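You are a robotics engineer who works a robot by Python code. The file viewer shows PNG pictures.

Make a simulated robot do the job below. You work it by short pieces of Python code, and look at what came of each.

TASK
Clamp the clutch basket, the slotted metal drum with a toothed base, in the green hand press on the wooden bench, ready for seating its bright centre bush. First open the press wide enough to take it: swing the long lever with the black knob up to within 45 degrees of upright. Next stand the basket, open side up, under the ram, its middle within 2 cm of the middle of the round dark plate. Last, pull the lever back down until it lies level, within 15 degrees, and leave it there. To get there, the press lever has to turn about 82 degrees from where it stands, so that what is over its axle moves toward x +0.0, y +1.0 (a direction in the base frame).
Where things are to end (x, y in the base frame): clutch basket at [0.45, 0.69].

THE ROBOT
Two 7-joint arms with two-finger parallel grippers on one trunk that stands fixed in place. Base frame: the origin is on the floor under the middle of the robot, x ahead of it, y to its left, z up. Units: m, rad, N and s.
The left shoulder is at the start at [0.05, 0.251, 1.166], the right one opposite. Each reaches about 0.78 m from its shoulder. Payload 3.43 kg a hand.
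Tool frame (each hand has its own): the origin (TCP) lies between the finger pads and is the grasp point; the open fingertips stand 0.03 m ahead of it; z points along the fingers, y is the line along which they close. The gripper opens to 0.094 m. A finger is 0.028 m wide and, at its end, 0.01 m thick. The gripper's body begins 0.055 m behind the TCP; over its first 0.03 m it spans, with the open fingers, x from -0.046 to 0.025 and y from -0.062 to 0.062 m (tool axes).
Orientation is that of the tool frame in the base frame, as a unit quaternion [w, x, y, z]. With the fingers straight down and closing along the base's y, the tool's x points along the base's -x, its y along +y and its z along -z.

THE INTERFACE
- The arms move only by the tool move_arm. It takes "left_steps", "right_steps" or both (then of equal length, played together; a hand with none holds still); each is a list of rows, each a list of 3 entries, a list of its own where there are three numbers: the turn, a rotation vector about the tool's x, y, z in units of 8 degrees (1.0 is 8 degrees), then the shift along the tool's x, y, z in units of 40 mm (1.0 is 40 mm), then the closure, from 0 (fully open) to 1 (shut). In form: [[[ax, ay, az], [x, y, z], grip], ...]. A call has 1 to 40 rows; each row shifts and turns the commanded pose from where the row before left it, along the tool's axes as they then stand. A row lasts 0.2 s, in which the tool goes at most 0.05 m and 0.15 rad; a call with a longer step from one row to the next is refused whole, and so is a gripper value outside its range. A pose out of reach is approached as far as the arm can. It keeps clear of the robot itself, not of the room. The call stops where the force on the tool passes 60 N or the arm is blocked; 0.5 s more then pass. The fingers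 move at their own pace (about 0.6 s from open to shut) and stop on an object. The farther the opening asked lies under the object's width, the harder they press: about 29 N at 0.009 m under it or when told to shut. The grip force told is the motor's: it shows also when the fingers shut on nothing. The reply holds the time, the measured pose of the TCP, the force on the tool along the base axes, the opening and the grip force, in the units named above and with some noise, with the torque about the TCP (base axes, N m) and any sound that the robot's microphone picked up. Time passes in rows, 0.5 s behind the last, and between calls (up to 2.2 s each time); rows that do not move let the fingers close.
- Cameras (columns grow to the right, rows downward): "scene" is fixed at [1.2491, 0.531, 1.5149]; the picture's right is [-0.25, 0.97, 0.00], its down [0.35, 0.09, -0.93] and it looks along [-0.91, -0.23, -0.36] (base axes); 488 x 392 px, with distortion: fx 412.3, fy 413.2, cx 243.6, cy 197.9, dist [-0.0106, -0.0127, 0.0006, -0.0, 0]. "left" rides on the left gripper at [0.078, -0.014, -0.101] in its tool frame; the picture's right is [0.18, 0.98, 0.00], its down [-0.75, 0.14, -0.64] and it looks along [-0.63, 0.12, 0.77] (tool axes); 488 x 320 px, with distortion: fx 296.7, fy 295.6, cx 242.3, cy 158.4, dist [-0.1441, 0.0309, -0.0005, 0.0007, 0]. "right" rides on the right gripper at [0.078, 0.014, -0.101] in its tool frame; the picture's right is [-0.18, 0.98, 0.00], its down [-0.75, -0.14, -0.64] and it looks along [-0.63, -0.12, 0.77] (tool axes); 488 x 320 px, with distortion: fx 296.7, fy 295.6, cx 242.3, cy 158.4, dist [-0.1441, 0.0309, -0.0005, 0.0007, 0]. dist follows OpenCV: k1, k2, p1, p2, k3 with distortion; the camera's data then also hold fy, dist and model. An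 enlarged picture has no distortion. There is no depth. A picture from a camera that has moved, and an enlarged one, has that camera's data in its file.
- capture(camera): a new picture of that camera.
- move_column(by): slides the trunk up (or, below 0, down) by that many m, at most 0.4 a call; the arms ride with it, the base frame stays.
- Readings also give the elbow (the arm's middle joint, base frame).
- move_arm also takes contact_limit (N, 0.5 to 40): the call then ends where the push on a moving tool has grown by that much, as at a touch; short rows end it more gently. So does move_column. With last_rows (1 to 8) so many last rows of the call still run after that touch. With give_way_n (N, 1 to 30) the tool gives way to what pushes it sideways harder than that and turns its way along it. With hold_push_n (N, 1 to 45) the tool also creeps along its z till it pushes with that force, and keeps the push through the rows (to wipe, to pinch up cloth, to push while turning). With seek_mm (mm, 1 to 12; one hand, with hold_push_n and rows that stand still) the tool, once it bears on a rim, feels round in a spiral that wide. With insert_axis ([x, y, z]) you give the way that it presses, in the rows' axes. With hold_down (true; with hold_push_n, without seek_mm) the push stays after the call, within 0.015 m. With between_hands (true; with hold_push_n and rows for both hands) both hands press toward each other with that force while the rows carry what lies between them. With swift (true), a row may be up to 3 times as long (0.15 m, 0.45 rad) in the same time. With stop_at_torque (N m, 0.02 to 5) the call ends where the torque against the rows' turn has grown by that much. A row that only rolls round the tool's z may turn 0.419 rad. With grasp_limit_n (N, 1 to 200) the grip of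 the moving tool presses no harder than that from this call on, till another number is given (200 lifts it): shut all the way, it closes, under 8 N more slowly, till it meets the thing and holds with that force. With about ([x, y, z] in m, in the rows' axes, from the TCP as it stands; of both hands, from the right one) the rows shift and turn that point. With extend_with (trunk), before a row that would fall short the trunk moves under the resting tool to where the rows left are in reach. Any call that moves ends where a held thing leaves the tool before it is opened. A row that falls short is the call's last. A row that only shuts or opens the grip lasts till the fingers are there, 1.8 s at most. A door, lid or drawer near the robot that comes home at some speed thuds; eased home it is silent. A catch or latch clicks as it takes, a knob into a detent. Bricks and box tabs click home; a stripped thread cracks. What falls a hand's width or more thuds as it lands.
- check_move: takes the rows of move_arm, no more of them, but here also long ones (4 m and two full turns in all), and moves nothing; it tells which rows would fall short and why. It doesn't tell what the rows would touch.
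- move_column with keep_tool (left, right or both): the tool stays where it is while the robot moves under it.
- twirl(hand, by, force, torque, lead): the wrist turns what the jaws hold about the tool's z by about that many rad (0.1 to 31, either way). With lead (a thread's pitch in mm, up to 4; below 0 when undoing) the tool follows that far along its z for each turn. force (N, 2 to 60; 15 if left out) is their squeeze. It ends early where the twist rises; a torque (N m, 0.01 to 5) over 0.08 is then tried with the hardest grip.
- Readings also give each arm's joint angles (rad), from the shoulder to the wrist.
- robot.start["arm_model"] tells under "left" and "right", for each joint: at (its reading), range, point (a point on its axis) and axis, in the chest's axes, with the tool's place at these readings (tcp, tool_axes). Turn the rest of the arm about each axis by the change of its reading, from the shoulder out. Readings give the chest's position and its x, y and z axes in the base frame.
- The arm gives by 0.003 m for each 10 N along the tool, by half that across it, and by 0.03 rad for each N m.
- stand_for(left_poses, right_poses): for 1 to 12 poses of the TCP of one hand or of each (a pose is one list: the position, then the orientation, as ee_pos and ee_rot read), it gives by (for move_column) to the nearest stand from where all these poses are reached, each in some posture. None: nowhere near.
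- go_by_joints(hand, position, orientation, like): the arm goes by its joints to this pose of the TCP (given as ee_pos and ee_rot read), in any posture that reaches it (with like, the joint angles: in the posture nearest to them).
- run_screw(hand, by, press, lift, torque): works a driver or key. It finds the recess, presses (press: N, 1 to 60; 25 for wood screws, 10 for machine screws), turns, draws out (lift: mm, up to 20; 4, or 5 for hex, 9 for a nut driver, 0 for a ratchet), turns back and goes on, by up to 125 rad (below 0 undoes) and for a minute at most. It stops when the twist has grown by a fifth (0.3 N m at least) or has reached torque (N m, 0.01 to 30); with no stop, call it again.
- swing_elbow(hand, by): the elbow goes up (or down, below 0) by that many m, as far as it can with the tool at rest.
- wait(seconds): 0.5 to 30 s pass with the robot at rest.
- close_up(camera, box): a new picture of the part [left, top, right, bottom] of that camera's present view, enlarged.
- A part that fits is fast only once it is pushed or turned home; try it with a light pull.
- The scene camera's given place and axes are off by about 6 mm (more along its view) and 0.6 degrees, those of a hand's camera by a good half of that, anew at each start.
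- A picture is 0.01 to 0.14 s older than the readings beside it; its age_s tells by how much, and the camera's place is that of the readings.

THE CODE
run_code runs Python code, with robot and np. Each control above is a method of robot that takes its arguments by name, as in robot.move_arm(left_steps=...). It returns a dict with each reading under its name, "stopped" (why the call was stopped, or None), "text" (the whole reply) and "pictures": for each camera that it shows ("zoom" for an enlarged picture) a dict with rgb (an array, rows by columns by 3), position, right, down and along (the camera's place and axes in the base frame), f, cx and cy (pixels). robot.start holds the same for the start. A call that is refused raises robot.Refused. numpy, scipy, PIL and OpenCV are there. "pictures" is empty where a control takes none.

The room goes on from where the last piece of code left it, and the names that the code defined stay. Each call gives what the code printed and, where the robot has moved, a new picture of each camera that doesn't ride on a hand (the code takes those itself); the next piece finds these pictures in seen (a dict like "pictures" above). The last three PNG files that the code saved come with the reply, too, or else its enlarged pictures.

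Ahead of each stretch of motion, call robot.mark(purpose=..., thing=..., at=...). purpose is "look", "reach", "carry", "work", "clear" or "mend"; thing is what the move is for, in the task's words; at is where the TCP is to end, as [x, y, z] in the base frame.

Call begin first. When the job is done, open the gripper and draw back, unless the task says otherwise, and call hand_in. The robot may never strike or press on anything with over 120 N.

Request:
begin()

```text
The code runs in /workdir/runs/start0.
time_s: 0.0
left_ee_pos: [0.3757, 0.2502, 1.2933]
left_ee_rot: [-0.001, 0.0, 1.0, 0.001]
left_ft_force: [-0.5, -0.6, 0.2]
left_moment: [-0.02, 0.01, -0.02]
left_opening: 0.0939
left_grasp_force: 0.0
left_joint angles: [2.487, 0.726, -1.784, 1.503, -0.895, 2.011, -2.285]
left_elbow: [0.1977, 0.4334, 1.3502]
right_ee_pos: [0.3654, -0.1709, 1.3855]
right_ee_rot: [0.001, -0.001, 1.0, 0.001]
right_ft_force: [-0.7, 0.0, 0.2]
right_moment: [0.01, -0.01, 0.0]
right_opening: 0.0939
right_grasp_force: 0.0
right_joint angles: [2.813, 0.258, -2.258, 1.068, -0.461, 2.011, -2.513]
right_elbow: [0.1581, -0.31, 1.4391]
trunk travel left (down, up): [-0.381, 0.05]
chest position: [0.0001, 0.0009, 1.165]
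chest axes: [[1.0, 0.0, 0.0], [0.0, 1.0, 0.0], [0.0, 0.0, 1.0]]
at 0 s; pictures: scene
```

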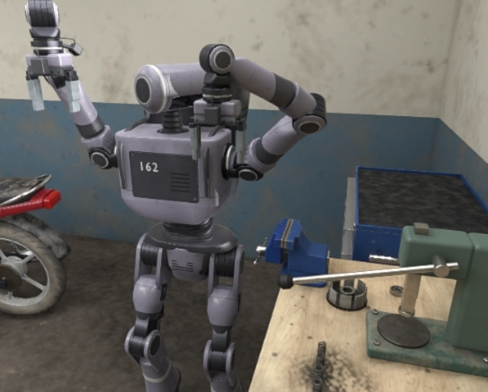

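```python
import json
print(robot.start.keys())
print(robot.start['text'])
print(robot.start['arm_model'])
from PIL import Image
def save(p,name,scale=1):
    im=Image.fromarray(np.asarray(p['rgb']).astype(np.uint8))
    if scale!=1: im=im.resize((int(im.width*scale),int(im.height*scale)),Image.LANCZOS)
    im.save(name)
r=robot.close_up(camera='scene',box=[244,196,488,392])
z=r['pictures']['zoom']; print({k:v for k,v in z.items() if k!='rgb'}, z['rgb'].shape)
save(z,'z0.png')
l=robot.capture(camera='left')['pictures']['left']; save(l,'l0.png',2)
print({k:v for k,v in l.items() if k!='rgb'})
s=robot.capture(camera='scene')['pictures']['scene']; save(s,'s0.png',2)
print({k:v for k,v in s.items() if k!='rgb'})
z0,l0,s0=z,l,s
```

```text
dict_keys(['stopped', 'text', 'time_s', 'left_ee_pos', 'left_ee_rot', 'left_ft_force', 'left_moment', 'left_opening', 'left_grasp_force', 'left_joint angles', 'left_elbow', 'right_ee_pos', 'right_ee_rot', 'right_ft_force', 'right_moment', 'right_opening', 'right_grasp_force', 'right_joint angles', 'right_elbow', 'trunk travel left (down, up)', 'chest position', 'chest axes', 'pictures', 'arm_model'])
time_s: 0.0
left_ee_pos: [0.3757, 0.2502, 1.2933]
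left_ee_rot: [-0.001, 0.0, 1.0, 0.001]
left_ft_force: [-0.5, -0.6, 0.2]
left_moment: [-0.02, 0.01, -0.02]
left_opening: 0.0939
left_grasp_force: 0.0
left_joint angles: [2.487, 0.726, -1.784, 1.503, -0.895, 2.011, -2.285]
left_elbow: [0.1977, 0.4334, 1.3502]
right_ee_pos: [0.3654, -0.1709, 1.3855]
right_ee_rot: [0.001, -0.001, 1.0, 0.001]
right_ft_force: [-0.7, 0.0, 0.2]
right_moment: [0.01, -0.01, 0.0]
right_opening: 0.0939
right_grasp_force: 0.0
right_joint angles: [2.813, 0.258, -2.258, 1.068, -0.461, 2.011, -2.513]
right_elbow: [0.1581, -0.31, 1.4391]
trunk travel left (down, up): [-0.381, 0.05]
chest position: [0.0001, 0.0009, 1.165]
chest axes: [[1.0, 0.0, 0.0], [0.0, 1.0, 0.0], [0.0, 0.0, 1.0]]
{'left': {'at': [2.4864, 0.72606, -1.78303, 1.50273, -0.89605, 2.00992, -2.28411], 'range': [[-1.15192, 2.96706], [-0.40143, 2.56563], [-2.56563, 2.56563], [0.03491, 2.51327], [-2.86234, 2.86234], [-2.00713, 2.00713], [-3.00197, 3.00197]], 'point': [[0.05, 0.1867, 0.0], [0.05, 0.2511, 0.0], [0.0907, 0.3104, 0.0529], [0.1969, 0.4341, 0.1842], [0.2598, 0.3853, 0.2347], [0.3758, 0.2513, 0.3181], [0.3758, 0.2513, 0.2631]], 'axis': [[0.0, -1.0, 0.0], [-0.7929, 0.0, 0.6094], [-0.4557, -0.6639, -0.593], [0.6898, 0.1576, -0.7066], [-0.5923, 0.6842, -0.4256], [0.7561, 0.6545, 0.0], [-0.0003, 0.0004, 1.0]], 'slides': [False, False, False, False, False, False, False], 'tcp': [0.3758, 0.2512, 0.1281], 'tool_axes': [[-1.0, -0.0002, -0.0003], [-0.0002, 1.0, -0.0004], [0.0003, -0.0004, -1.0]]}, 'right': {'at': [2.81382, 0.25831, -2.25776, 1.06867, -0.46059, 2.00992, -2.51258], 'range': [[-1.15192, 2.96706], [-0.40143, 2.56563], [-2.56563, 2.56563], [0.03491, 2.51327], [-2.86234, 2.86234], [-2.00713, 2.00713], [-3.00197, 3.00197]], 'point': [[0.05, -0.1867, 0.0], [0.05, -0.2511, 0.0], [0.0778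, -0.2739, 0.0817], [0.1559, -0.3122, 0.2721], [0.2224, -0.2748, 0.3275], [0.3658, -0.1706, 0.4108], [0.3658, -0.1706, 0.3558]], 'axis': [[0.0, -1.0, 0.0], [0.9467, 0.0, -0.322], [0.3113, -0.2554, 0.9153], [-0.6799, 0.6132, 0.4023], [0.7319, 0.5323, 0.4255], [-0.5882, 0.8087, 0.0001], [0.0002, 0.0003, -1.0]], 'slides': [False, False, False, False, False, False, False], 'tcp': [0.3658, -0.1705, 0.2208], 'tool_axes': [[-1.0, 0.0002, -0.0002], [0.0002, 1.0, 0.0003], [0.0002, 0.0003, -1.0]]}}
{'position': array([1.2491, 0.531 , 1.5149]), 'right': array([-0.2463,  0.9692,  0.    ]), 'down': array([ 0.3453,  0.0878, -0.9344]), 'along': array([-0.9056, -0.2302, -0.3563]), 'f': 816.5, 'cx': -0.9, 'cy': 4.2, 'age_s': 0.029} (392, 488, 3)
{'position': array([0.2973, 0.2369, 1.3949]), 'right': array([-1.837e-01,  9.830e-01, -5.000e-04]), 'down': array([0.7534, 0.1412, 0.6423]), 'along': array([ 0.6314,  0.1176, -0.7664]), 'f': 296.7, 'cx': 242.3, 'cy': 158.4, 'fy': 295.6, 'dist': array([-0.1441,  0.0309, -0.0005,  0.0007,  0.    ]), 'model': 'radial', 'age_s': 0.038}
{'position': array([1.2491, 0.531 , 1.5149]), 'right': array([-0.2463,  0.9692,  0.    ]), 'down': array([ 0.3453,  0.0878, -0.9344]), 'along': array([-0.9056, -0.2302, -0.3563]), 'f': 412.3, 'cx': 243.6, 'cy': 197.9, 'fy': 413.2, 'dist': array([-0.0106, -0.0127,  0.0006, -0.    ,  0.    ]), 'model': 'radial', 'age_s': 0.029}
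at 0 s; pictures: z0.png, l0.png, s0.png
```

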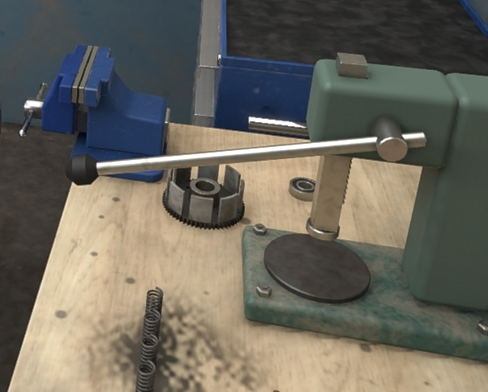

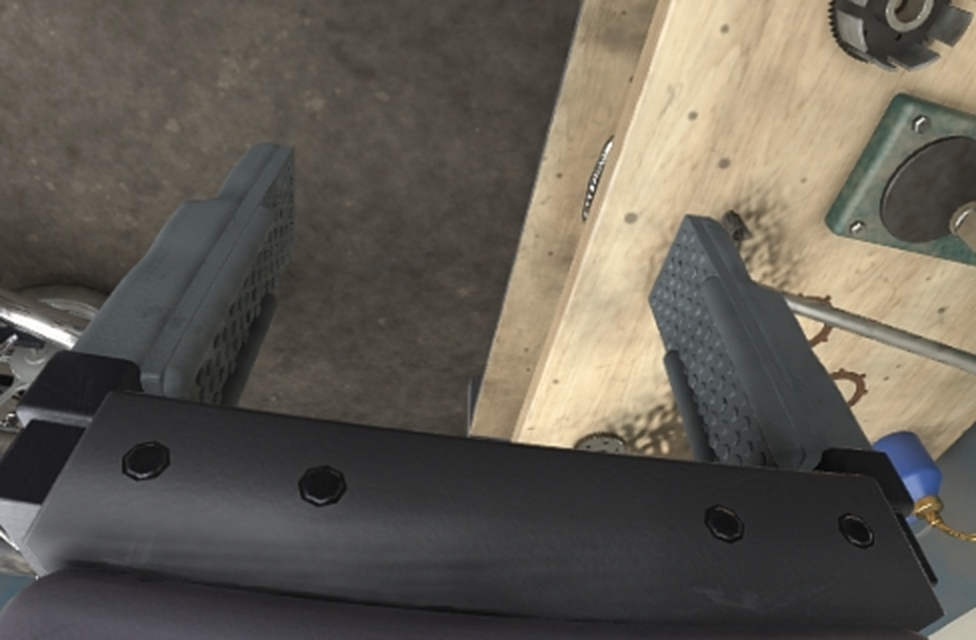

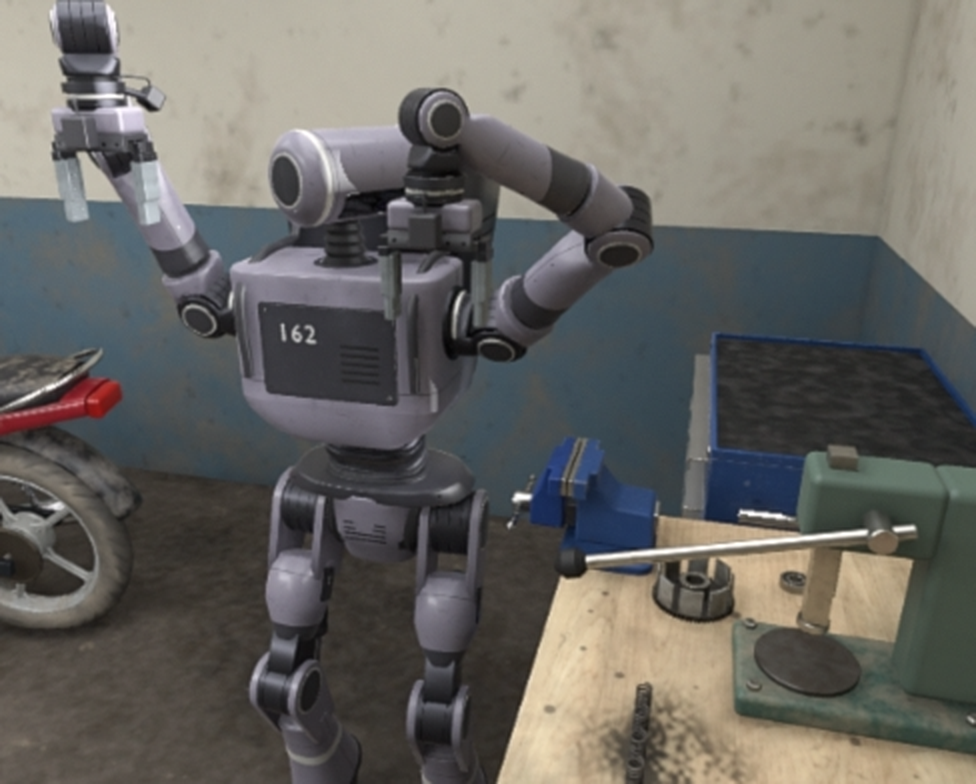

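```python
def zoom(cam,box,name,scale=2):
    r=robot.close_up(camera=cam,box=box); z=r['pictures']['zoom']; save(z,name,scale); 
    print(name,{k:v for k,v in z.items() if k in('f','cx','cy')}, z['rgb'].shape)
    return z
za=zoom('scene',[310,255,400,327],'za.png')
zb=zoom('scene',[360,210,488,313],'zb.png')
zc=zoom('left',[368,0,488,140],'zc.png')
```

```text
za.png {'f': 2224.4, 'cx': -358.5, 'cy': -306.4} (392, 488, 3)
zb.png {'f': 1553.9, 'cx': -439.3, 'cy': -44.7} (392, 488, 3)
zc.png {'f': 580.5, 'cx': -78.2, 'cy': 358.0} (321, 488, 3)
at 0 s; pictures: za.png, zb.png, zc.png
```

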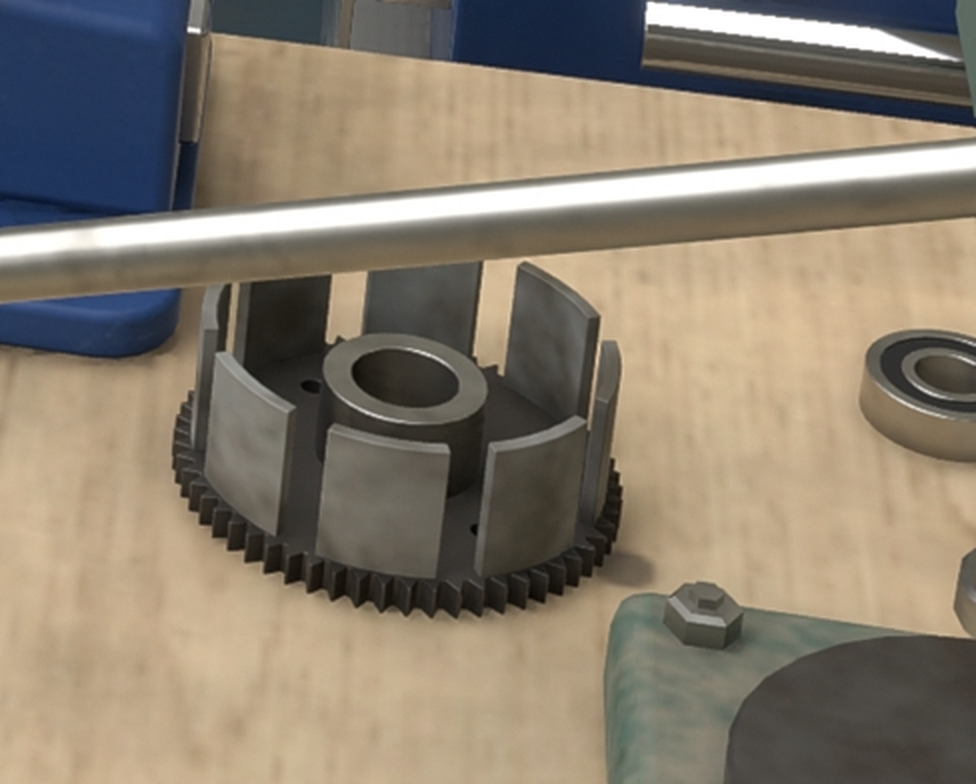

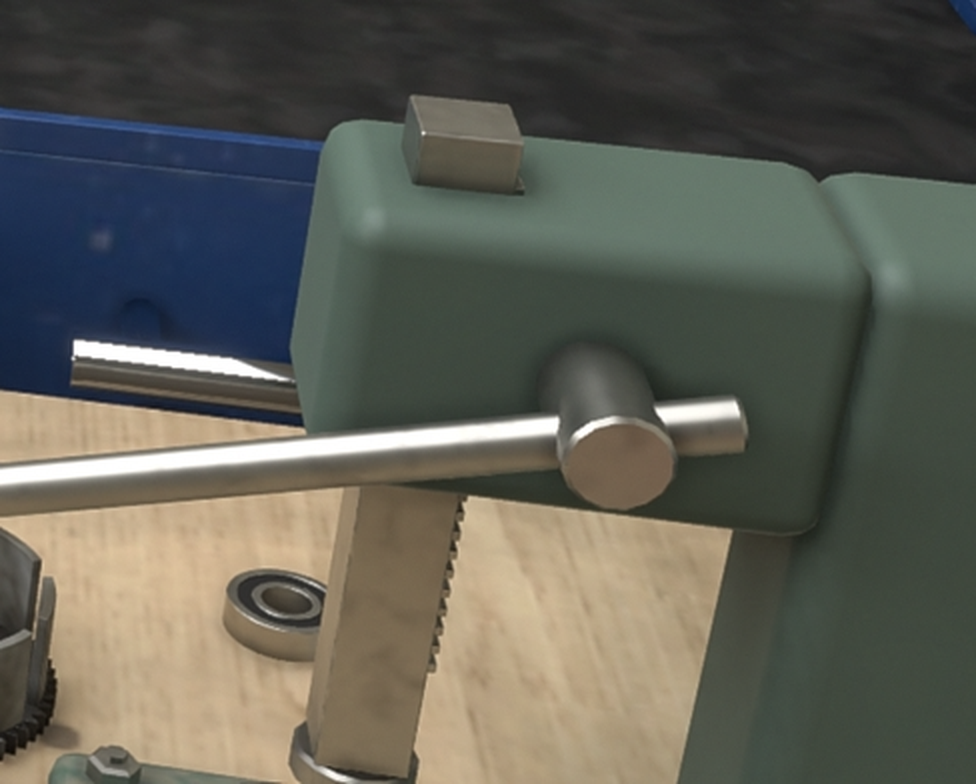

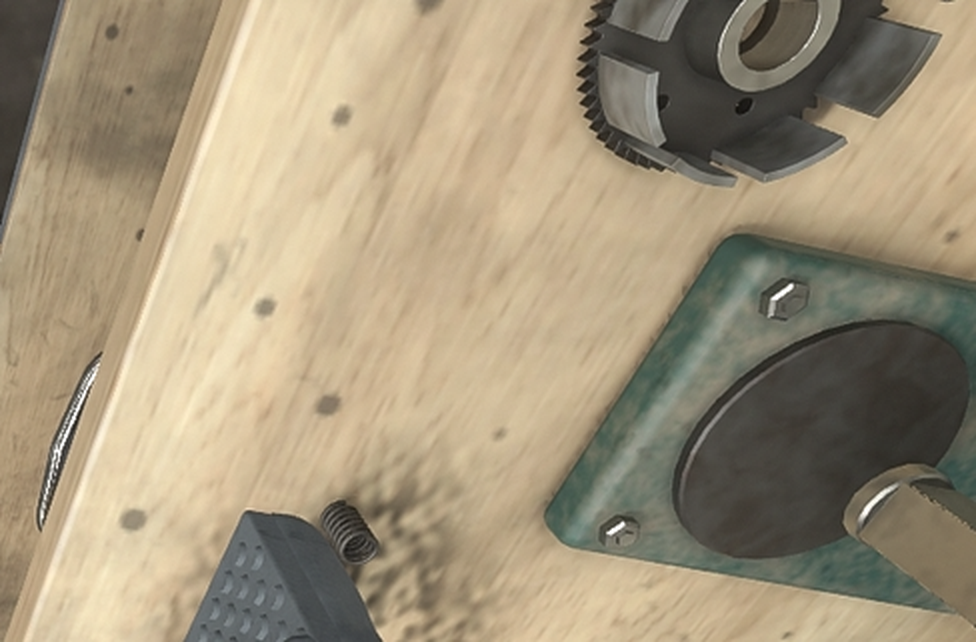

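```python
import cv2
from scipy.spatial.transform import Rotation as Rot
from scipy.optimize import least_squares
np.set_printoptions(precision=4,suppress=True)
def Kof(p): return np.array([[p['f'],0,p['cx']],[0,p.get('fy',p['f']),p['cy']],[0,0,1.]])
def ray(p,u,v,sc=1):
    u=(u+0.5)/sc-0.5; v=(v+0.5)/sc-0.5
    d=np.array(p.get('dist',np.zeros(5)),float)
    n=cv2.undistortPointsIter(np.array([[[u,v]]],float),Kof(p),d,None,None,(3,100,1e-9))[0,0]
    w=n[0]*np.array(p['right'])+n[1]*np.array(p['down'])+np.array(p['along'])
    return np.array(p['position']),w/np.linalg.norm(w)
def proj(p,X,sc=1):
    X=np.atleast_2d(X)-np.array(p['position'])
    C=np.stack([X@np.array(p['right']),X@np.array(p['down']),X@np.array(p['along'])],1)
    uv=cv2.projectPoints(C.astype(float),np.zeros(3),np.zeros(3),Kof(p),np.array(p.get('dist',np.zeros(5)),float))[0][:,0]
    return (uv+0.5)*sc-0.5
def tri(*rays):
    A=np.zeros((3,3));b=np.zeros(3)
    for o,d in rays:
        M=np.eye(3)-np.outer(d,d);A+=M;b+=M@o
    X=np.linalg.solve(A,b)
    return X,[round(float(np.linalg.norm(np.cross(X-o,d))),4) for o,d in rays]
def onplane(r,ax,val):
    o,d=r; return o+d*(val-o[ax])/d[ax]
print('bolt1',tri(ray(za,706,592,2),ray(zc,789,299,2)))
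print('bolt2',tri(ray(z0,264,288),ray(zc,622,531,2)))
print('bush',tri(ray(za,404,376,2),ray(zc,779,31,2)))
print('plate',tri(ray(z0,317,265),ray(zc,824,443,2)))
print('knot',tri(ray(z0,131,281),ray(zc,328,405,2)))
print('knot',tri(ray(z0,62,315),ray(zc,133,520,2)))
print('knot',tri(ray(z0,103,253),ray(zc,265,307,2)))
zd=zoom('scene',[270,255,360,327],'zd.png')
ze=zoom('scene',[355,285,455,365],'ze.png')
zf=zoom('left',[360,90,488,200],'zf.png')
```

```text
bolt1 (array([0.3954, 0.6327, 0.934 ]), [0.0036, 0.0036])
bolt2 (array([0.5042, 0.6329, 0.932 ]), [0.0042, 0.0042])
bush (array([0.3144, 0.5693, 0.9265]), [0.0043, 0.0043])
plate (array([0.4488, 0.6917, 0.9312]), [0.0051, 0.0051])
knot (array([0.4853, 0.4934, 0.8962]), [0.0032, 0.0032])
knot (array([0.5588, 0.4271, 0.8964]), [0.0025, 0.0025])
knot (array([0.4472, 0.452 , 0.8958]), [0.0019, 0.0019])
zd.png {'f': 2230.5, 'cx': -143.0, 'cy': -307.3} (392, 488, 3)
ze.png {'f': 1986.7, 'cx': -537.5, 'cy': -417.9} (392, 488, 3)
zf.png {'f': 774.0, 'cx': -266.9, 'cy': 199.5} (321, 488, 3)
at 0 s; pictures: zd.png, ze.png, zf.png
```

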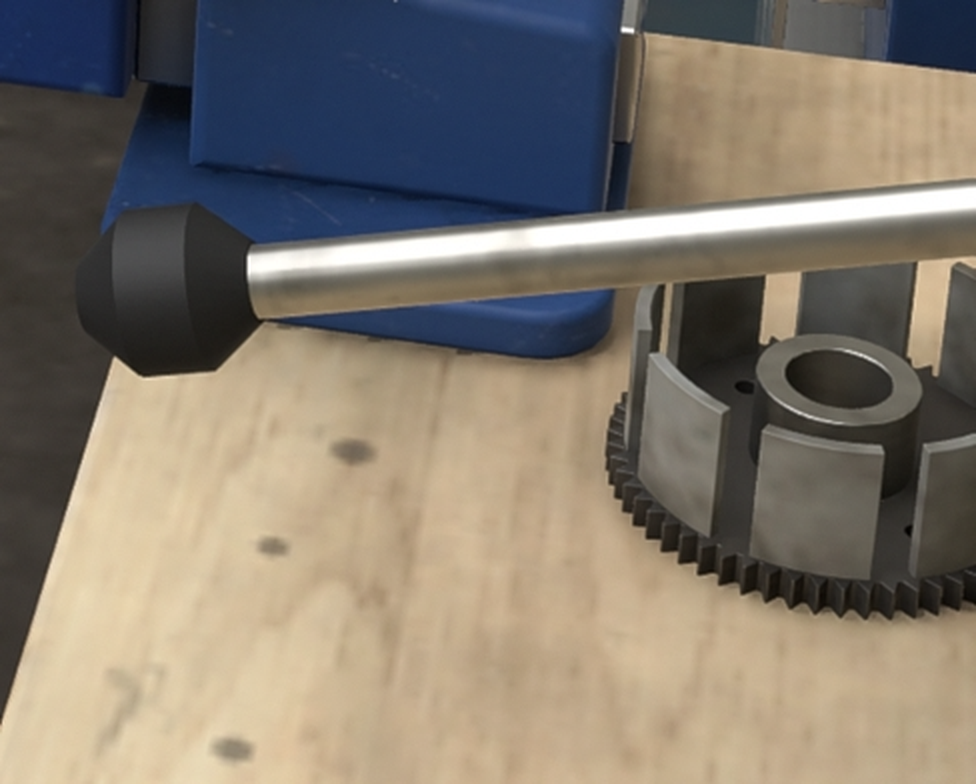

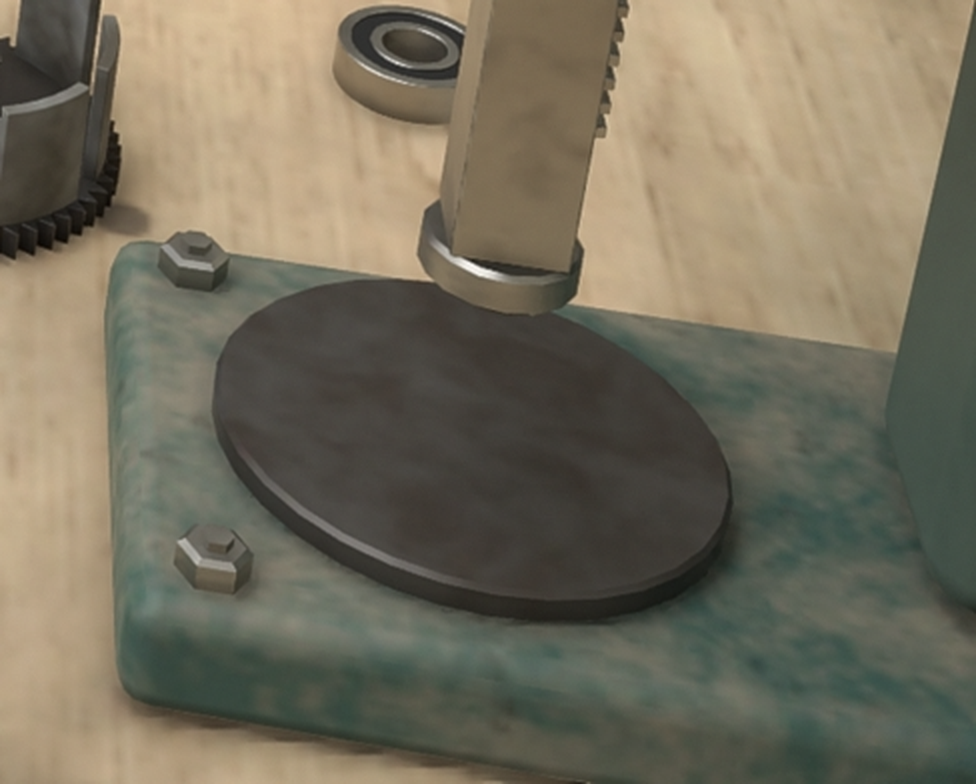

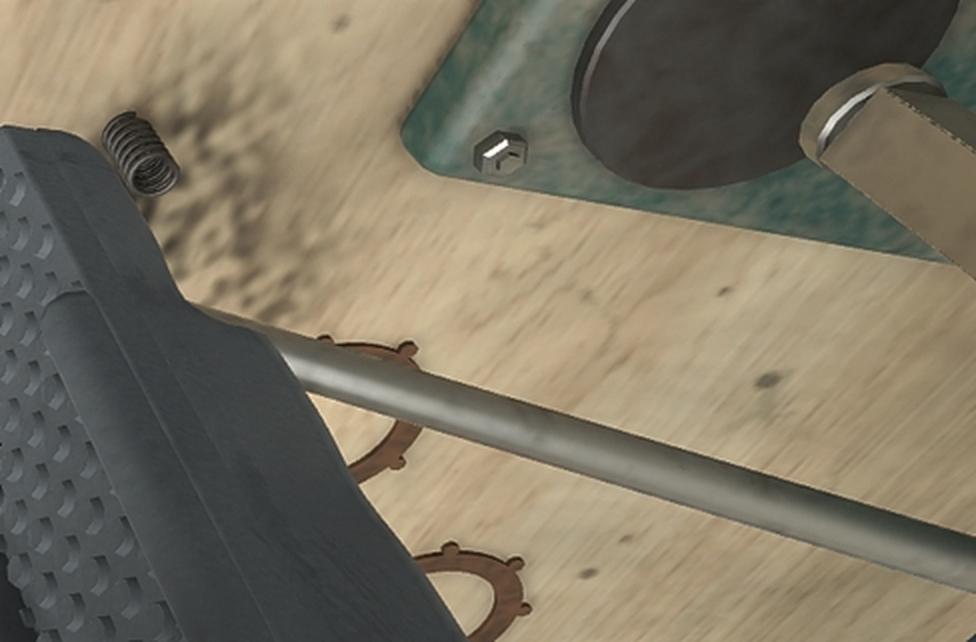

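```python
r0=robot.capture(camera='right')['pictures']['right']; save(r0,'r0.png',2)
a=ray(zf,320,367,2); b=ray(zf,970,564,2)
n=np.cross(a[1],b[1]); n/=np.linalg.norm(n)
def onpl(r,n,p0):
    o,d=r; return o+d*((p0-o)@n)/(d@n)
for nm,r in [('knob',ray(zd,168,290,2)),('rod0',ray(zd,255,282,2)),('rod1',ray(zd,970,218,2)),('axle',ray(zb,612,436,2)),('end',ray(zb,742,424,2))]:
    print(nm,onpl(r,n,a[0]))
print('ramfoot',tri(ray(ze,500,245,2),ray(zf,880,122,2)))
```

```text
knob [0.5123 0.4335 1.0478]
rod0 [0.5123 0.4501 1.0521]
rod1 [0.5129 0.5787 1.0859]
axle [0.5135 0.721  1.1232]
end [0.5136 0.749  1.1306]
ramfoot (array([0.4508, 0.6905, 0.9838]), [0.0055, 0.0055])
at 0 s; pictures: r0.png
```

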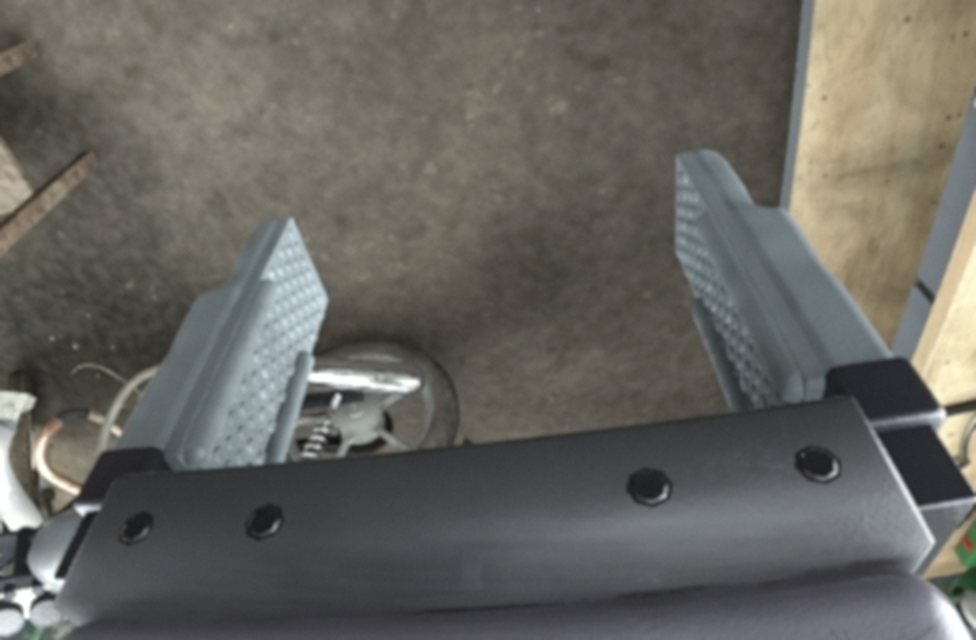

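```python
zg=zoom('scene',[180,40,300,170],'zg.png')
zh=zoom('scene',[245,205,345,295],'zh.png')
zi=zoom('scene',[0,0,130,120],'zi.png')
```

```text
zg.png {'f': 1240.9, 'cx': 254.7, 'cy': 475.5} (392, 488, 3)
zh.png {'f': 1795.2, 'cx': 19.9, 'cy': -30.8} (392, 488, 3)
zi.png {'f': 1324.3, 'cx': 800.7, 'cy': 641.8} (392, 488, 3)
at 0 s; pictures: zg.png, zh.png, zi.png
```

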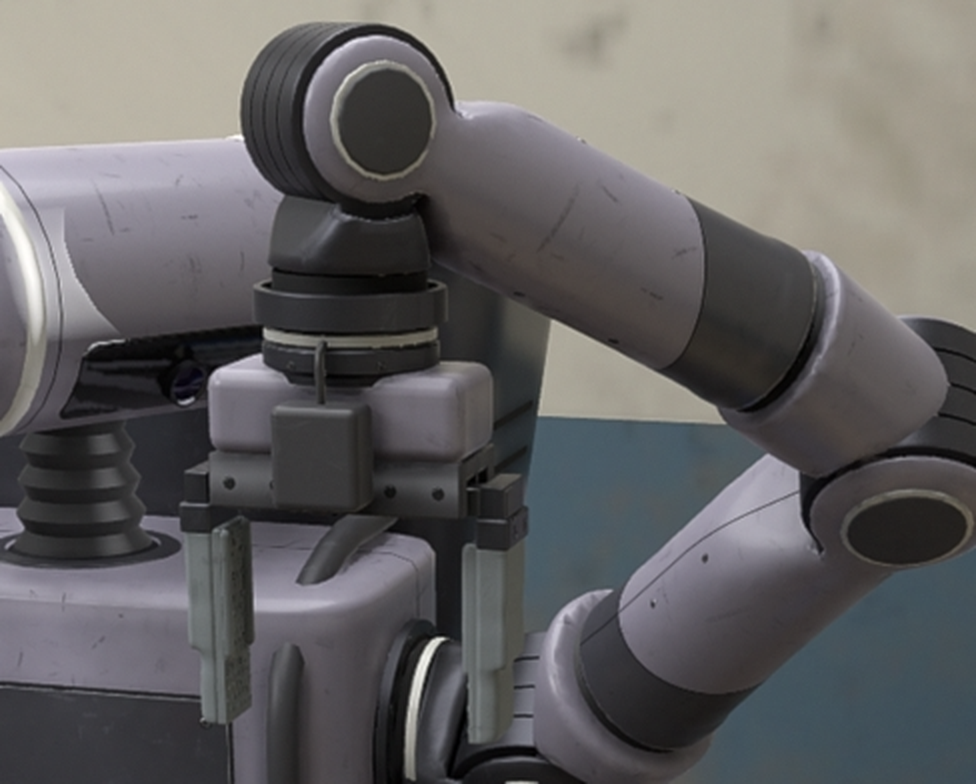

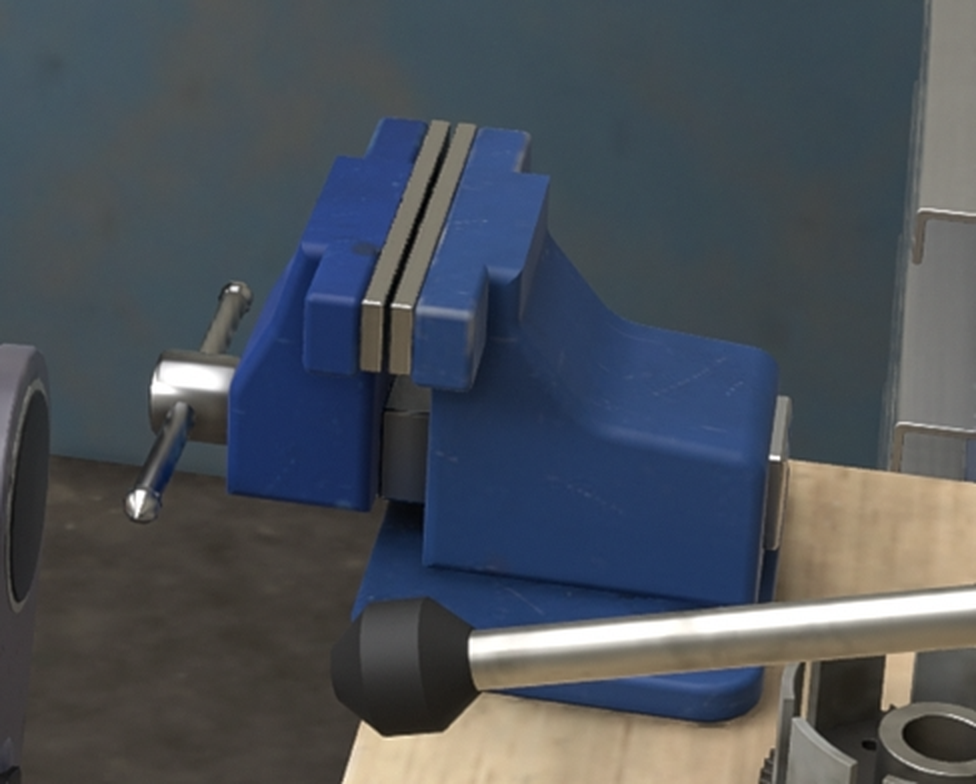

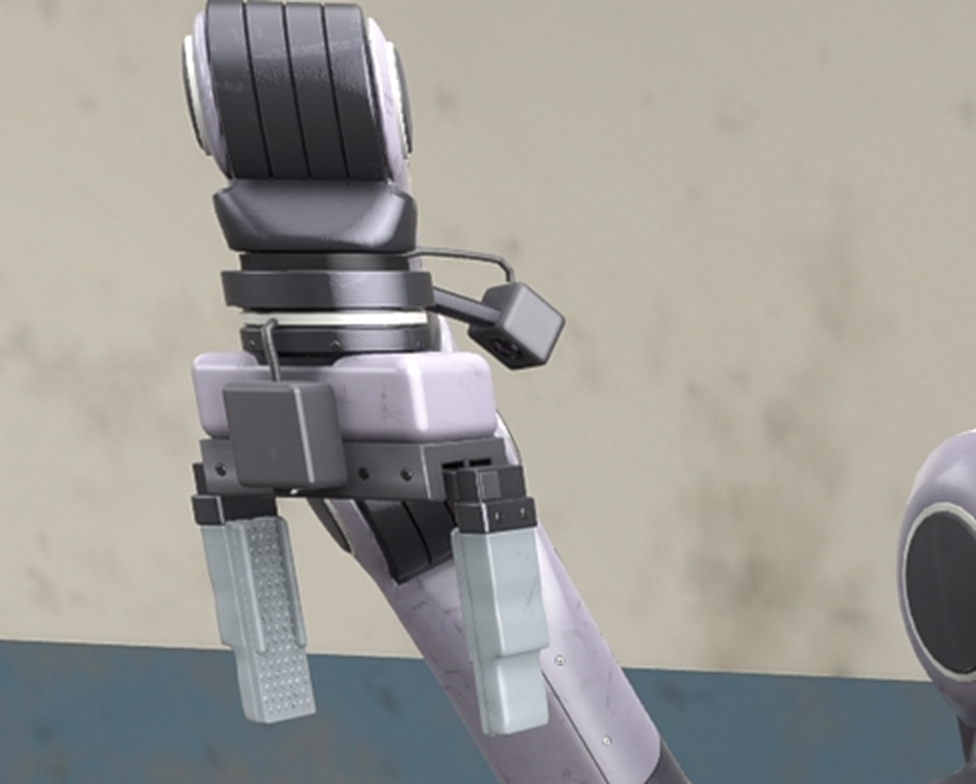

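```python
for nm,pic,t in [('L',zg,np.array([0.3758,0.2510,1.2933])),('R',zi,np.array([0.3656,-0.1705,1.3855]))]:
    for s in(-1,1):
        print(nm,s,proj(pic,[t+[0.011,s*0.047,-0.03],t+[0.011,s*0.057,-0.03],t+[-0.011,s*0.047,-0.03]],2).round(0).tolist())
def adj(p,e):
    q=dict(p); R=Rot.from_rotvec(e[3:6]).as_matrix()
    q['position']=np.array(p['position'])+e[:3]
    for k in('right','down','along'): q[k]=R@np.array(p[k])
    return q
pairs=[('bolt1',(za,706,592),(zc,789,299)),('bolt2',(ze,221,539),(zf,507,157)),('bush',(za,404,376),(zc,779,31)),
 ('k1',(zd,272,546),(zc,341,116)),('k2',(zd,232,748),(zc,265,307)),('k3',(z0,262.5,562.5),(zc,328,405)),('k4',(z0,124.5,630.5),(zc,133,520)),('k5',(zd,352,451),(zc,430,0))]
known=[(zg,[0.3758+.011,0.251-.047,1.2633],(222,724)),(zg,[0.3758+.011,0.251+.047,1.2633],(470,743)),(zi,[0.3656+.011,-0.1705-.047,1.3555],(266,724)),(zi,[0.3656+.011,-0.1705+.047,1.3555],(483,734))]
def res(x):
    es,el=x[:6],x[6:12]; P=x[12:].reshape(-1,3); r=[]
    r+=list(es[:3]/0.005)+list(es[3:]/0.008)+list(el[:3]/0.003)+list(el[3:]/0.005)
    for (nm,a,b),X in zip(pairs,P):
        r+=list((proj(adj(a[0],es),X,2)[0]-a[1:])/(a[0]['f']*2*0.0007))
        r+=list((proj(adj(b[0],el),X,2)[0]-b[1:])/(b[0]['f']*2*0.0015))
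    for pic,X,uv in known: r+=list((proj(adj(pic,es),np.array(X),2)[0]-uv)/5)
    r+=list((P[3:,2]-P[3:,2].mean())/0.0005)
    return np.array(r)
x0=np.r_[np.zeros(12),np.concatenate([tri(ray(*a,2),ray(*b,2))[0] for _,a,b in pairs])]
s=least_squares(res,x0); es,el=s.x[:6],s.x[6:12]; print(s.cost,es,el)
for (nm,_,_),X in zip(pairs,s.x[12:].reshape(-1,3)): print(nm,X)
S=lambda p:adj(p,es); L0=lambda p:adj(p,el)
a=ray(L0(zf),320,367,2); b=ray(L0(zf),970,564,2)
n=np.cross(a[1],b[1]); n/=np.linalg.norm(n)
for nm,r in [('knob',ray(S(zd),168,290,2)),('rod0',ray(S(zd),255,282,2)),('rod1',ray(S(zd),970,218,2)),('axle',ray(S(zb),612,436,2)),('end',ray(S(zb),742,424,2))]:
    print(nm,onpl(r,n,a[0]))
```

```text
L -1 [[236.0, 712.0], [211.0, 710.0], [255.0, 697.0]]
L 1 [[474.0, 728.0], [500.0, 730.0], [489.0, 713.0]]
R -1 [[275.0, 717.0], [253.0, 716.0], [314.0, 709.0]]
R 1 [[488.0, 727.0], [511.0, 728.0], [524.0, 718.0]]
3.2419068261552813 [-0.0008 -0.0003  0.0033  0.0046  0.0028 -0.0019] [ 0.0001 -0.0001 -0.0004 -0.0007 -0.0011  0.0017]
bolt1 [0.3939 0.6339 0.9375]
bolt2 [0.5026 0.6348 0.9374]
bush [0.313  0.5706 0.9303]
k1 [0.3709 0.4459 0.9004]
k2 [0.4463 0.4475 0.9005]
k3 [0.4834 0.4946 0.9003]
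k4 [0.5565 0.4285 0.9004]
k5 [0.3288 0.4599 0.9006]
knob [0.5101 0.4368 1.0527]
rod0 [0.5101 0.4533 1.0571]
rod1 [0.5102 0.5818 1.091 ]
axle [0.5104 0.7243 1.1286]
end [0.5104 0.7524 1.136 ]
at 0 s; pictures: none, as the robot has not moved
```

```python
ZA=S(za); ZC=L0(zc)
# tab k centre angle = ph + k*45deg ; half width hw
obs=[(ZA,0,-1,'t',327,431),(ZA,0,1,'t',448,453),(ZA,0,-1,'b',317,555),(ZA,0,1,'b',437,577),
(ZA,-1,-1,'t',215,357),(ZA,-1,1,'t',289,413),(ZA,-1,-1,'b',205,473),(ZA,-1,1,'b',277,535),
(ZA,1,-1,'t',494,451),(ZA,1,1,'t',586,421),(ZA,1,-1,'b',482,576),(ZA,1,1,'b',574,543),
(ZA,3,-1,'t',599,316),(ZA,3,1,'t',525,261)]
def bp(x,k,s,t):
    cx,cy,Rr,ph,hw,zt,zb_=x
    a=ph+k*np.pi/4+s*hw
    return np.array([cx+Rr*np.cos(a),cy+Rr*np.sin(a),zt if t=='t' else zb_])
def rb(x):
    r=[]
    for p,k,s,t,u,v in obs: r+=list(proj(p,bp(x,k,s,t),2)[0]-[u,v])
    r+=[(x[0]-0.313)/0.0003]
    return r
sb=least_squares(rb,[0.313,0.57,0.047,-0.1,0.3,0.94,0.908]); print(sb.x,sb.cost,np.degrees(sb.x[3:5]))
B=sb.x
for k in range(-3,5): print(k,proj(ZC,[bp(B,k,-1,'t'),bp(B,k,1,'t')],2).round(0).tolist())
for uv in [(323,372),(487,384),(352,374),(460,380)]: 
    X=onplane(ray(ZA,*uv,2),2,0.9303); print('bush',X,np.linalg.norm(X[:2]-B[:2]))
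for uv in [(410,615),(435,617),(174,470),(621,520)]: 
    X=onplane(ray(ZA,*uv,2),2,0.9); print('gear',X,np.linalg.norm(X[:2]-B[:2]))
ZE=S(ze)
pts=[(215,400),(222,358),(262,305),(380,279),(600,335),(690,405),(729,480),(700,548),(620,592),(540,598),(420,574),(320,525),(245,455)]
for zz in (0.93,0.935,0.94):
    P=np.array([onplane(ray(ZE,*uv,2),2,zz) for uv in pts])
    c=least_squares(lambda c:np.linalg.norm(P[:,:2]-c[:2],axis=1)-c[2],[.45,.69,.05]); print('plate',zz,c.x)
pts2=[(683,490),(700,430),(760,370),(830,332),(890,321),(950,350),(968,400),(940,465),(830,545),(750,558),(700,535)]
for zz in (0.93,0.935,0.94):
    P=np.array([onplane(ray(ZC,*uv,2),2,zz) for uv in pts2])
    c=least_squares(lambda c:np.linalg.norm(P[:,:2]-c[:2],axis=1)-c[2],[.45,.69,.05]); print('plateL',zz,c.x)
ZB=S(zb)
print('ram top front',onplane(ray(ZB,421,134,2),0,0.461),onplane(ray(ZB,523,142,2),0,0.461))
print('ram bot front',onplane(ray(ZE,453,256,2),0,0.461),onplane(ray(ZE,572,270,2),0,0.461))
print('foot bottom front',onplane(ray(ZE,515,314,2),0,0.466))
print('head',[onplane(ray(ZB,*uv,2),0,0.478) for uv in [(325,480),(815,535),(345,225),(870,270)]])
ZH=S(zh)
print('vise base',onplane(ray(ZH,730,720,2),2,0.9),onplane(ray(ZH,490,695,2),2,0.9), 'bench end',onplane(ray(ZH,850,468,2),2,0.9))
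print('vise jaw',[onplane(ray(ZH,*uv,2),0,0.24) for uv in [(305,292),(470,312)]])
print('vise body',[onplane(ray(ZH,*uv,2),0,0.21) for uv in [(425,567),(757,605),(765,460)]])
print('springs', onplane(ray(S(z0),154,291),2,0.94),tri(ray(S(z0),154,291),ray(ZC,360,546,2)))
```

```text
[ 0.313   0.5704  0.0478 -0.0795  0.2834  0.9412  0.9082] 22.815854597817438 [-4.5548 16.239 ]
-3 [[840.0, -131.0], [745.0, -81.0]]
-2 [[713.0, -50.0], [656.0, 40.0]]
-1 [[647.0, 74.0], [655.0, 146.0]]
0 [[670.0, 165.0], [731.0, 185.0]]
1 [[761.0, 181.0], [844.0, 142.0]]
2 [[875.0, 117.0], [939.0, 34.0]]
3 [[954.0, -1.0], [957.0, -85.0]]
4 [[943.0, -109.0], [875.0, -137.0]]
bush [0.3165 0.5516 0.9303] 0.01908322377888312
bush [0.312  0.5892 0.9303] 0.018789085588537452
bush [0.3157 0.5583 0.9303] 0.012389832642106056
bush [0.3118 0.583  0.9303] 0.012655311759300977
gear [0.3643 0.5751 0.9   ] 0.051514608661259925
gear [0.3636 0.5806 0.9   ] 0.051655561806986494
gear [0.3203 0.5195 0.9   ] 0.05137408460603063
gear [0.3143 0.6227 0.9   ] 0.05229722852668304
plate 0.93 [0.4407 0.6922 0.0551]
plate 0.935 [0.4476 0.6908 0.0546]
plate 0.94 [0.4544 0.6894 0.0542]
plateL 0.93 [0.4508 0.6994 0.0561]
plateL 0.935 [0.4492 0.6944 0.0555]
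plateL 0.94 [0.4475 0.6894 0.0549]
ram top front [0.461  0.6787 1.1826] [0.461  0.7031 1.1832]
ram bot front [0.461  0.6792 0.9889] [0.461  0.7035 0.9898]
foot bottom front [0.466  0.6927 0.9799]
head [array([0.478 , 0.6663, 1.0883]), array([0.478 , 0.7843, 1.0902]), array([0.478 , 0.6611, 1.1625]), array([0.478 , 0.783 , 1.1657])]
vise base [0.2727 0.5078 0.9   ] [0.2774 0.4341 0.9   ] bench end [0.1015 0.5374 0.9   ]
vise jaw [array([0.24  , 0.3651, 1.0132]), array([0.24  , 0.4173, 1.0129])]
vise body [array([0.21  , 0.4035, 0.9025]), array([0.21  , 0.5117, 0.9046]), array([0.21  , 0.5103, 0.9576])]
springs [0.5424 0.5216 0.94  ] (array([0.533 , 0.5222, 0.9329]), [0.0008, 0.0008])
at 0 s; pictures: none, as the robot has not moved
```

```python
AM=robot.start['arm_model']['left']
q_at=np.array(AM['at']); rng=np.array(AM['range']); PT=np.array(AM['point']); AX=np.array(AM['axis']); AX/=np.linalg.norm(AX,axis=1)[:,None]
def fk(q,chest=np.array([0,0,1.165])):
    R=np.eye(3); t=np.zeros(3); pts=[]
    for i in range(7):
        pts.append(R@PT[i]+t+chest)
        Ri=Rot.from_rotvec(AX[i]*(q[i]-q_at[i])).as_matrix()
        t=R@(PT[i]-Ri@PT[i])+t; R=R@Ri
    return R@np.array(AM['tcp'])+t+chest, R@np.array(AM['tool_axes']).T, np.array(pts)
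def ik(p,R,q0,w=0.01,chest=np.array([0,0,1.165])):
    def f(q):
        a,b,_=fk(q,chest); return np.r_[(a-p)*10,Rot.from_matrix(b@R.T).as_rotvec()*2,w*(q-q0)]
    s=least_squares(f,np.clip(q0,rng[:,0]+1e-3,rng[:,1]-1e-3),bounds=(rng[:,0],rng[:,1]))
    return s.x,np.linalg.norm(s.fun[:6])
def q2R(q): return Rot.from_quat([q[1],q[2],q[3],q[0]]).as_matrix()
def R2q(R): q=Rot.from_matrix(R).as_quat(); return [float(q[3]),float(q[0]),float(q[1]),float(q[2])]
def ori(head,tilt):
    h,t=np.radians([head,tilt]); d=np.array([np.cos(h),np.sin(h),0]); up=np.array([0,0,1.])
    z=d*np.sin(t)-up*np.cos(t); x=d*np.cos(t)+up*np.sin(t)
    return np.stack([x,np.cross(z,x),z],1)
def rows_from(p,R,poses,grips):
    rows=[]
    if np.isscalar(grips): grips=[grips]*len(poses)
    for (p2,R2),g in zip(poses,grips):
        rv=Rot.from_matrix(R.T@R2).as_rotvec()/np.radians(8); sh=R.T@(p2-p)/0.04
        rows.append([rv.tolist(),sh.tolist(),float(g)]); p,R=p2,R2
    return rows
def ease(n):
    s=np.arange(1,n+1)/n; return 0.5*s+0.5*(3*s**2-2*s**3)
def path(p0,R0,p1,R1,n=None,via=None,vmax=0.04,wmax=0.13):
    rv=Rot.from_matrix(R0.T@R1).as_rotvec()
    ctrl=[np.array(p0)]+([np.array(v) for v in via] if via is not None else [])+[np.array(p1)]
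    def bez(s):
        c=list(ctrl)
        while len(c)>1: c=[a*(1-s)+b*s for a,b in zip(c[:-1],c[1:])]
        return c[0]
    if n is None:
        n=1
        while True:
            ss=np.r_[0,ease(n)]; P=np.array([bez(s) for s in ss])
            if np.linalg.norm(np.diff(P,axis=0),axis=1).max()<=vmax and np.diff(ss).max()*np.linalg.norm(rv)<=wmax: break
            n+=1
    return [(bez(s),R0@Rot.from_rotvec(rv*s).as_matrix()) for s in ease(n)]
AXL=np.array([0.5103,0.7243,1.1286])
def lev(a,r): a=np.radians(a); return AXL+r*np.array([0,-np.cos(a),np.sin(a)])
st=robot.start
p0=np.array(st['left_ee_pos']);R0=q2R(st['left_ee_rot']);q=np.array(st['left_joint angles'])
a0=-14.8; rg=0.255
Rg=ori(90,15); pg=lev(a0,rg); pre=pg-Rg[:,2]*0.075
poses=path(p0,R0,pre,Rg)+[(pg,Rg)]+[(lev(a0+d,rg),ori(90,15+d)) for d in np.linspace(0,82,12)[1:]]
for p,R in poses:
    q,e=ik(p,R,q); print(p,q.round(2),round(e,3),fk(q)[2][3].round(3))
print(robot.check_move(left_steps=rows_from(p0,R0,poses,0))['text'])
```

```text
[0.3807 0.2579 1.2875] [ 2.49  0.73 -1.81  1.5  -0.91  2.01 -2.37] 0.0 [0.197 0.435 1.348]
[0.387  0.2677 1.2801] [ 2.48  0.74 -1.83  1.49 -0.93  2.01 -2.48] 0.0 [0.198 0.438 1.344]
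[0.3945 0.2793 1.2713] [ 2.46  0.76 -1.85  1.48 -0.96  2.01 -2.6 ] 0.0 [0.199 0.441 1.34 ]
[0.403  0.2925 1.2613] [ 2.44  0.77 -1.87  1.47 -1.    2.01 -2.74] 0.0 [0.201 0.445 1.335]
[0.4123 0.3069 1.2505] [ 2.42  0.78 -1.89  1.46 -1.04  2.01 -2.9 ] 0.0 [0.203 0.448 1.329]
[0.4222 0.3222 1.2389] [ 2.36  0.82 -1.85  1.47 -1.11  2.01 -3.  ] 0.079 [0.207 0.455 1.316]
[0.4325 0.3381 1.2269] [ 2.27  0.87 -1.75  1.54 -1.21  2.01 -3.  ] 0.32 [0.211 0.466 1.295]
[0.443  0.3543 1.2146] [ 2.19  0.91 -1.67  1.61 -1.29  2.01 -3.  ] 0.579 [0.214 0.473 1.279]
[0.4535 0.3705 1.2023] [ 2.12  0.93 -1.62  1.66 -1.36  2.01 -3.  ] 0.845 [0.216 0.478 1.266]
[0.4638 0.3864 1.1903] [ 2.07  0.94 -1.6   1.71 -1.42  2.01 -3.  ] 1.11 [0.218 0.48  1.257]
[0.4737 0.4017 1.1788] [ 2.04  0.95 -1.6   1.76 -1.48  2.01 -3.  ] 1.367 [0.219 0.482 1.25 ]
[0.483  0.4161 1.1679] [ 2.01  0.95 -1.62  1.8  -1.55  2.01 -3.  ] 1.609 [0.221 0.482 1.245]
[0.4915 0.4292 1.1579] [ 2.59  0.76 -2.57  1.99 -1.66  1.37 -3.  ] 1.778 [0.181 0.449 1.346]
[0.499  0.4409 1.1491] [ 2.54  0.77 -2.57  2.   -1.75  1.36 -3.  ] 1.902 [0.188 0.45  1.339]
[0.5053 0.4507 1.1417] [ 2.5   0.77 -2.57  2.   -1.84  1.36 -3.  ] 2.006 [0.195 0.451 1.332]
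[0.5103 0.4583 1.1359] [ 2.47  0.78 -2.57  2.   -1.9   1.35 -3.  ] 2.087 [0.2   0.452 1.326]
[0.5103 0.4778 1.0635] [ 2.28  0.84 -2.57  1.96 -2.05  1.31 -3.  ] 1.956 [0.218 0.465 1.288]
[0.5103 0.4714 1.096 ] [ 2.34  0.77 -2.57  1.97 -1.98  1.42 -3.  ] 1.965 [0.221 0.45  1.307]
[0.5103 0.4693 1.1291] [ 2.38  0.7  -2.57  1.97 -1.93  1.53 -3.  ] 2.002 [0.223 0.435 1.323]
[0.5103 0.4715 1.1622] [ 2.41  0.65 -2.57  1.96 -1.91  1.63 -3.  ] 2.066 [0.224 0.424 1.335]
[0.5103 0.478  1.1947] [ 2.43  0.62 -2.57  1.94 -1.9   1.73 -3.  ] 2.153 [0.225 0.415 1.343]
[0.5103 0.4887 1.2261] [ 2.44  0.6  -2.57  1.92 -1.91  1.83 -3.  ] 2.262 [0.226 0.409 1.347]
[0.5103 0.5033 1.2558] [ 2.44  0.59 -2.57  1.88 -1.93  1.92 -3.  ] 2.389 [0.226 0.407 1.348]
[0.5103 0.5217 1.2834] [ 2.43  0.59 -2.57  1.84 -1.97  2.   -3.  ] 2.532 [0.227 0.408 1.346]
[0.5103 0.5435 1.3084] [ 2.43  0.61 -2.57  1.77 -2.05  2.01 -3.  ] 2.691 [0.226 0.414 1.342]
[0.5103 0.5683 1.3303] [ 2.39  0.64 -2.57  1.67 -2.17  2.01 -3.  ] 2.858 [0.229 0.421 1.333]
[0.5103 0.5958 1.3489] [ 2.32  0.68 -2.57  1.53 -2.35  2.01 -3.  ] 3.011 [0.235 0.43  1.315]
[0.5103 0.6255 1.3637] [ 2.07  0.75 -2.57  1.05 -2.86  1.69 -3.  ] 3.097 [0.255 0.447 1.258]
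left hand would fall short: row 6, 7, 8, 9, 10, 11, 12, 13, 14, 15, 16, 17, 18, 19, 20, 21, 22, 23, 24, 25, 26, 27, 28 (row 6: joint 6, 7 at its end (1 is at the shoulder); short by 0.007 m and 0.035 rad; another posture of the arm reaches the last pose; with extend_with the robot looks for a place from which the rows are in reach)
at 0 s; pictures: scene
```

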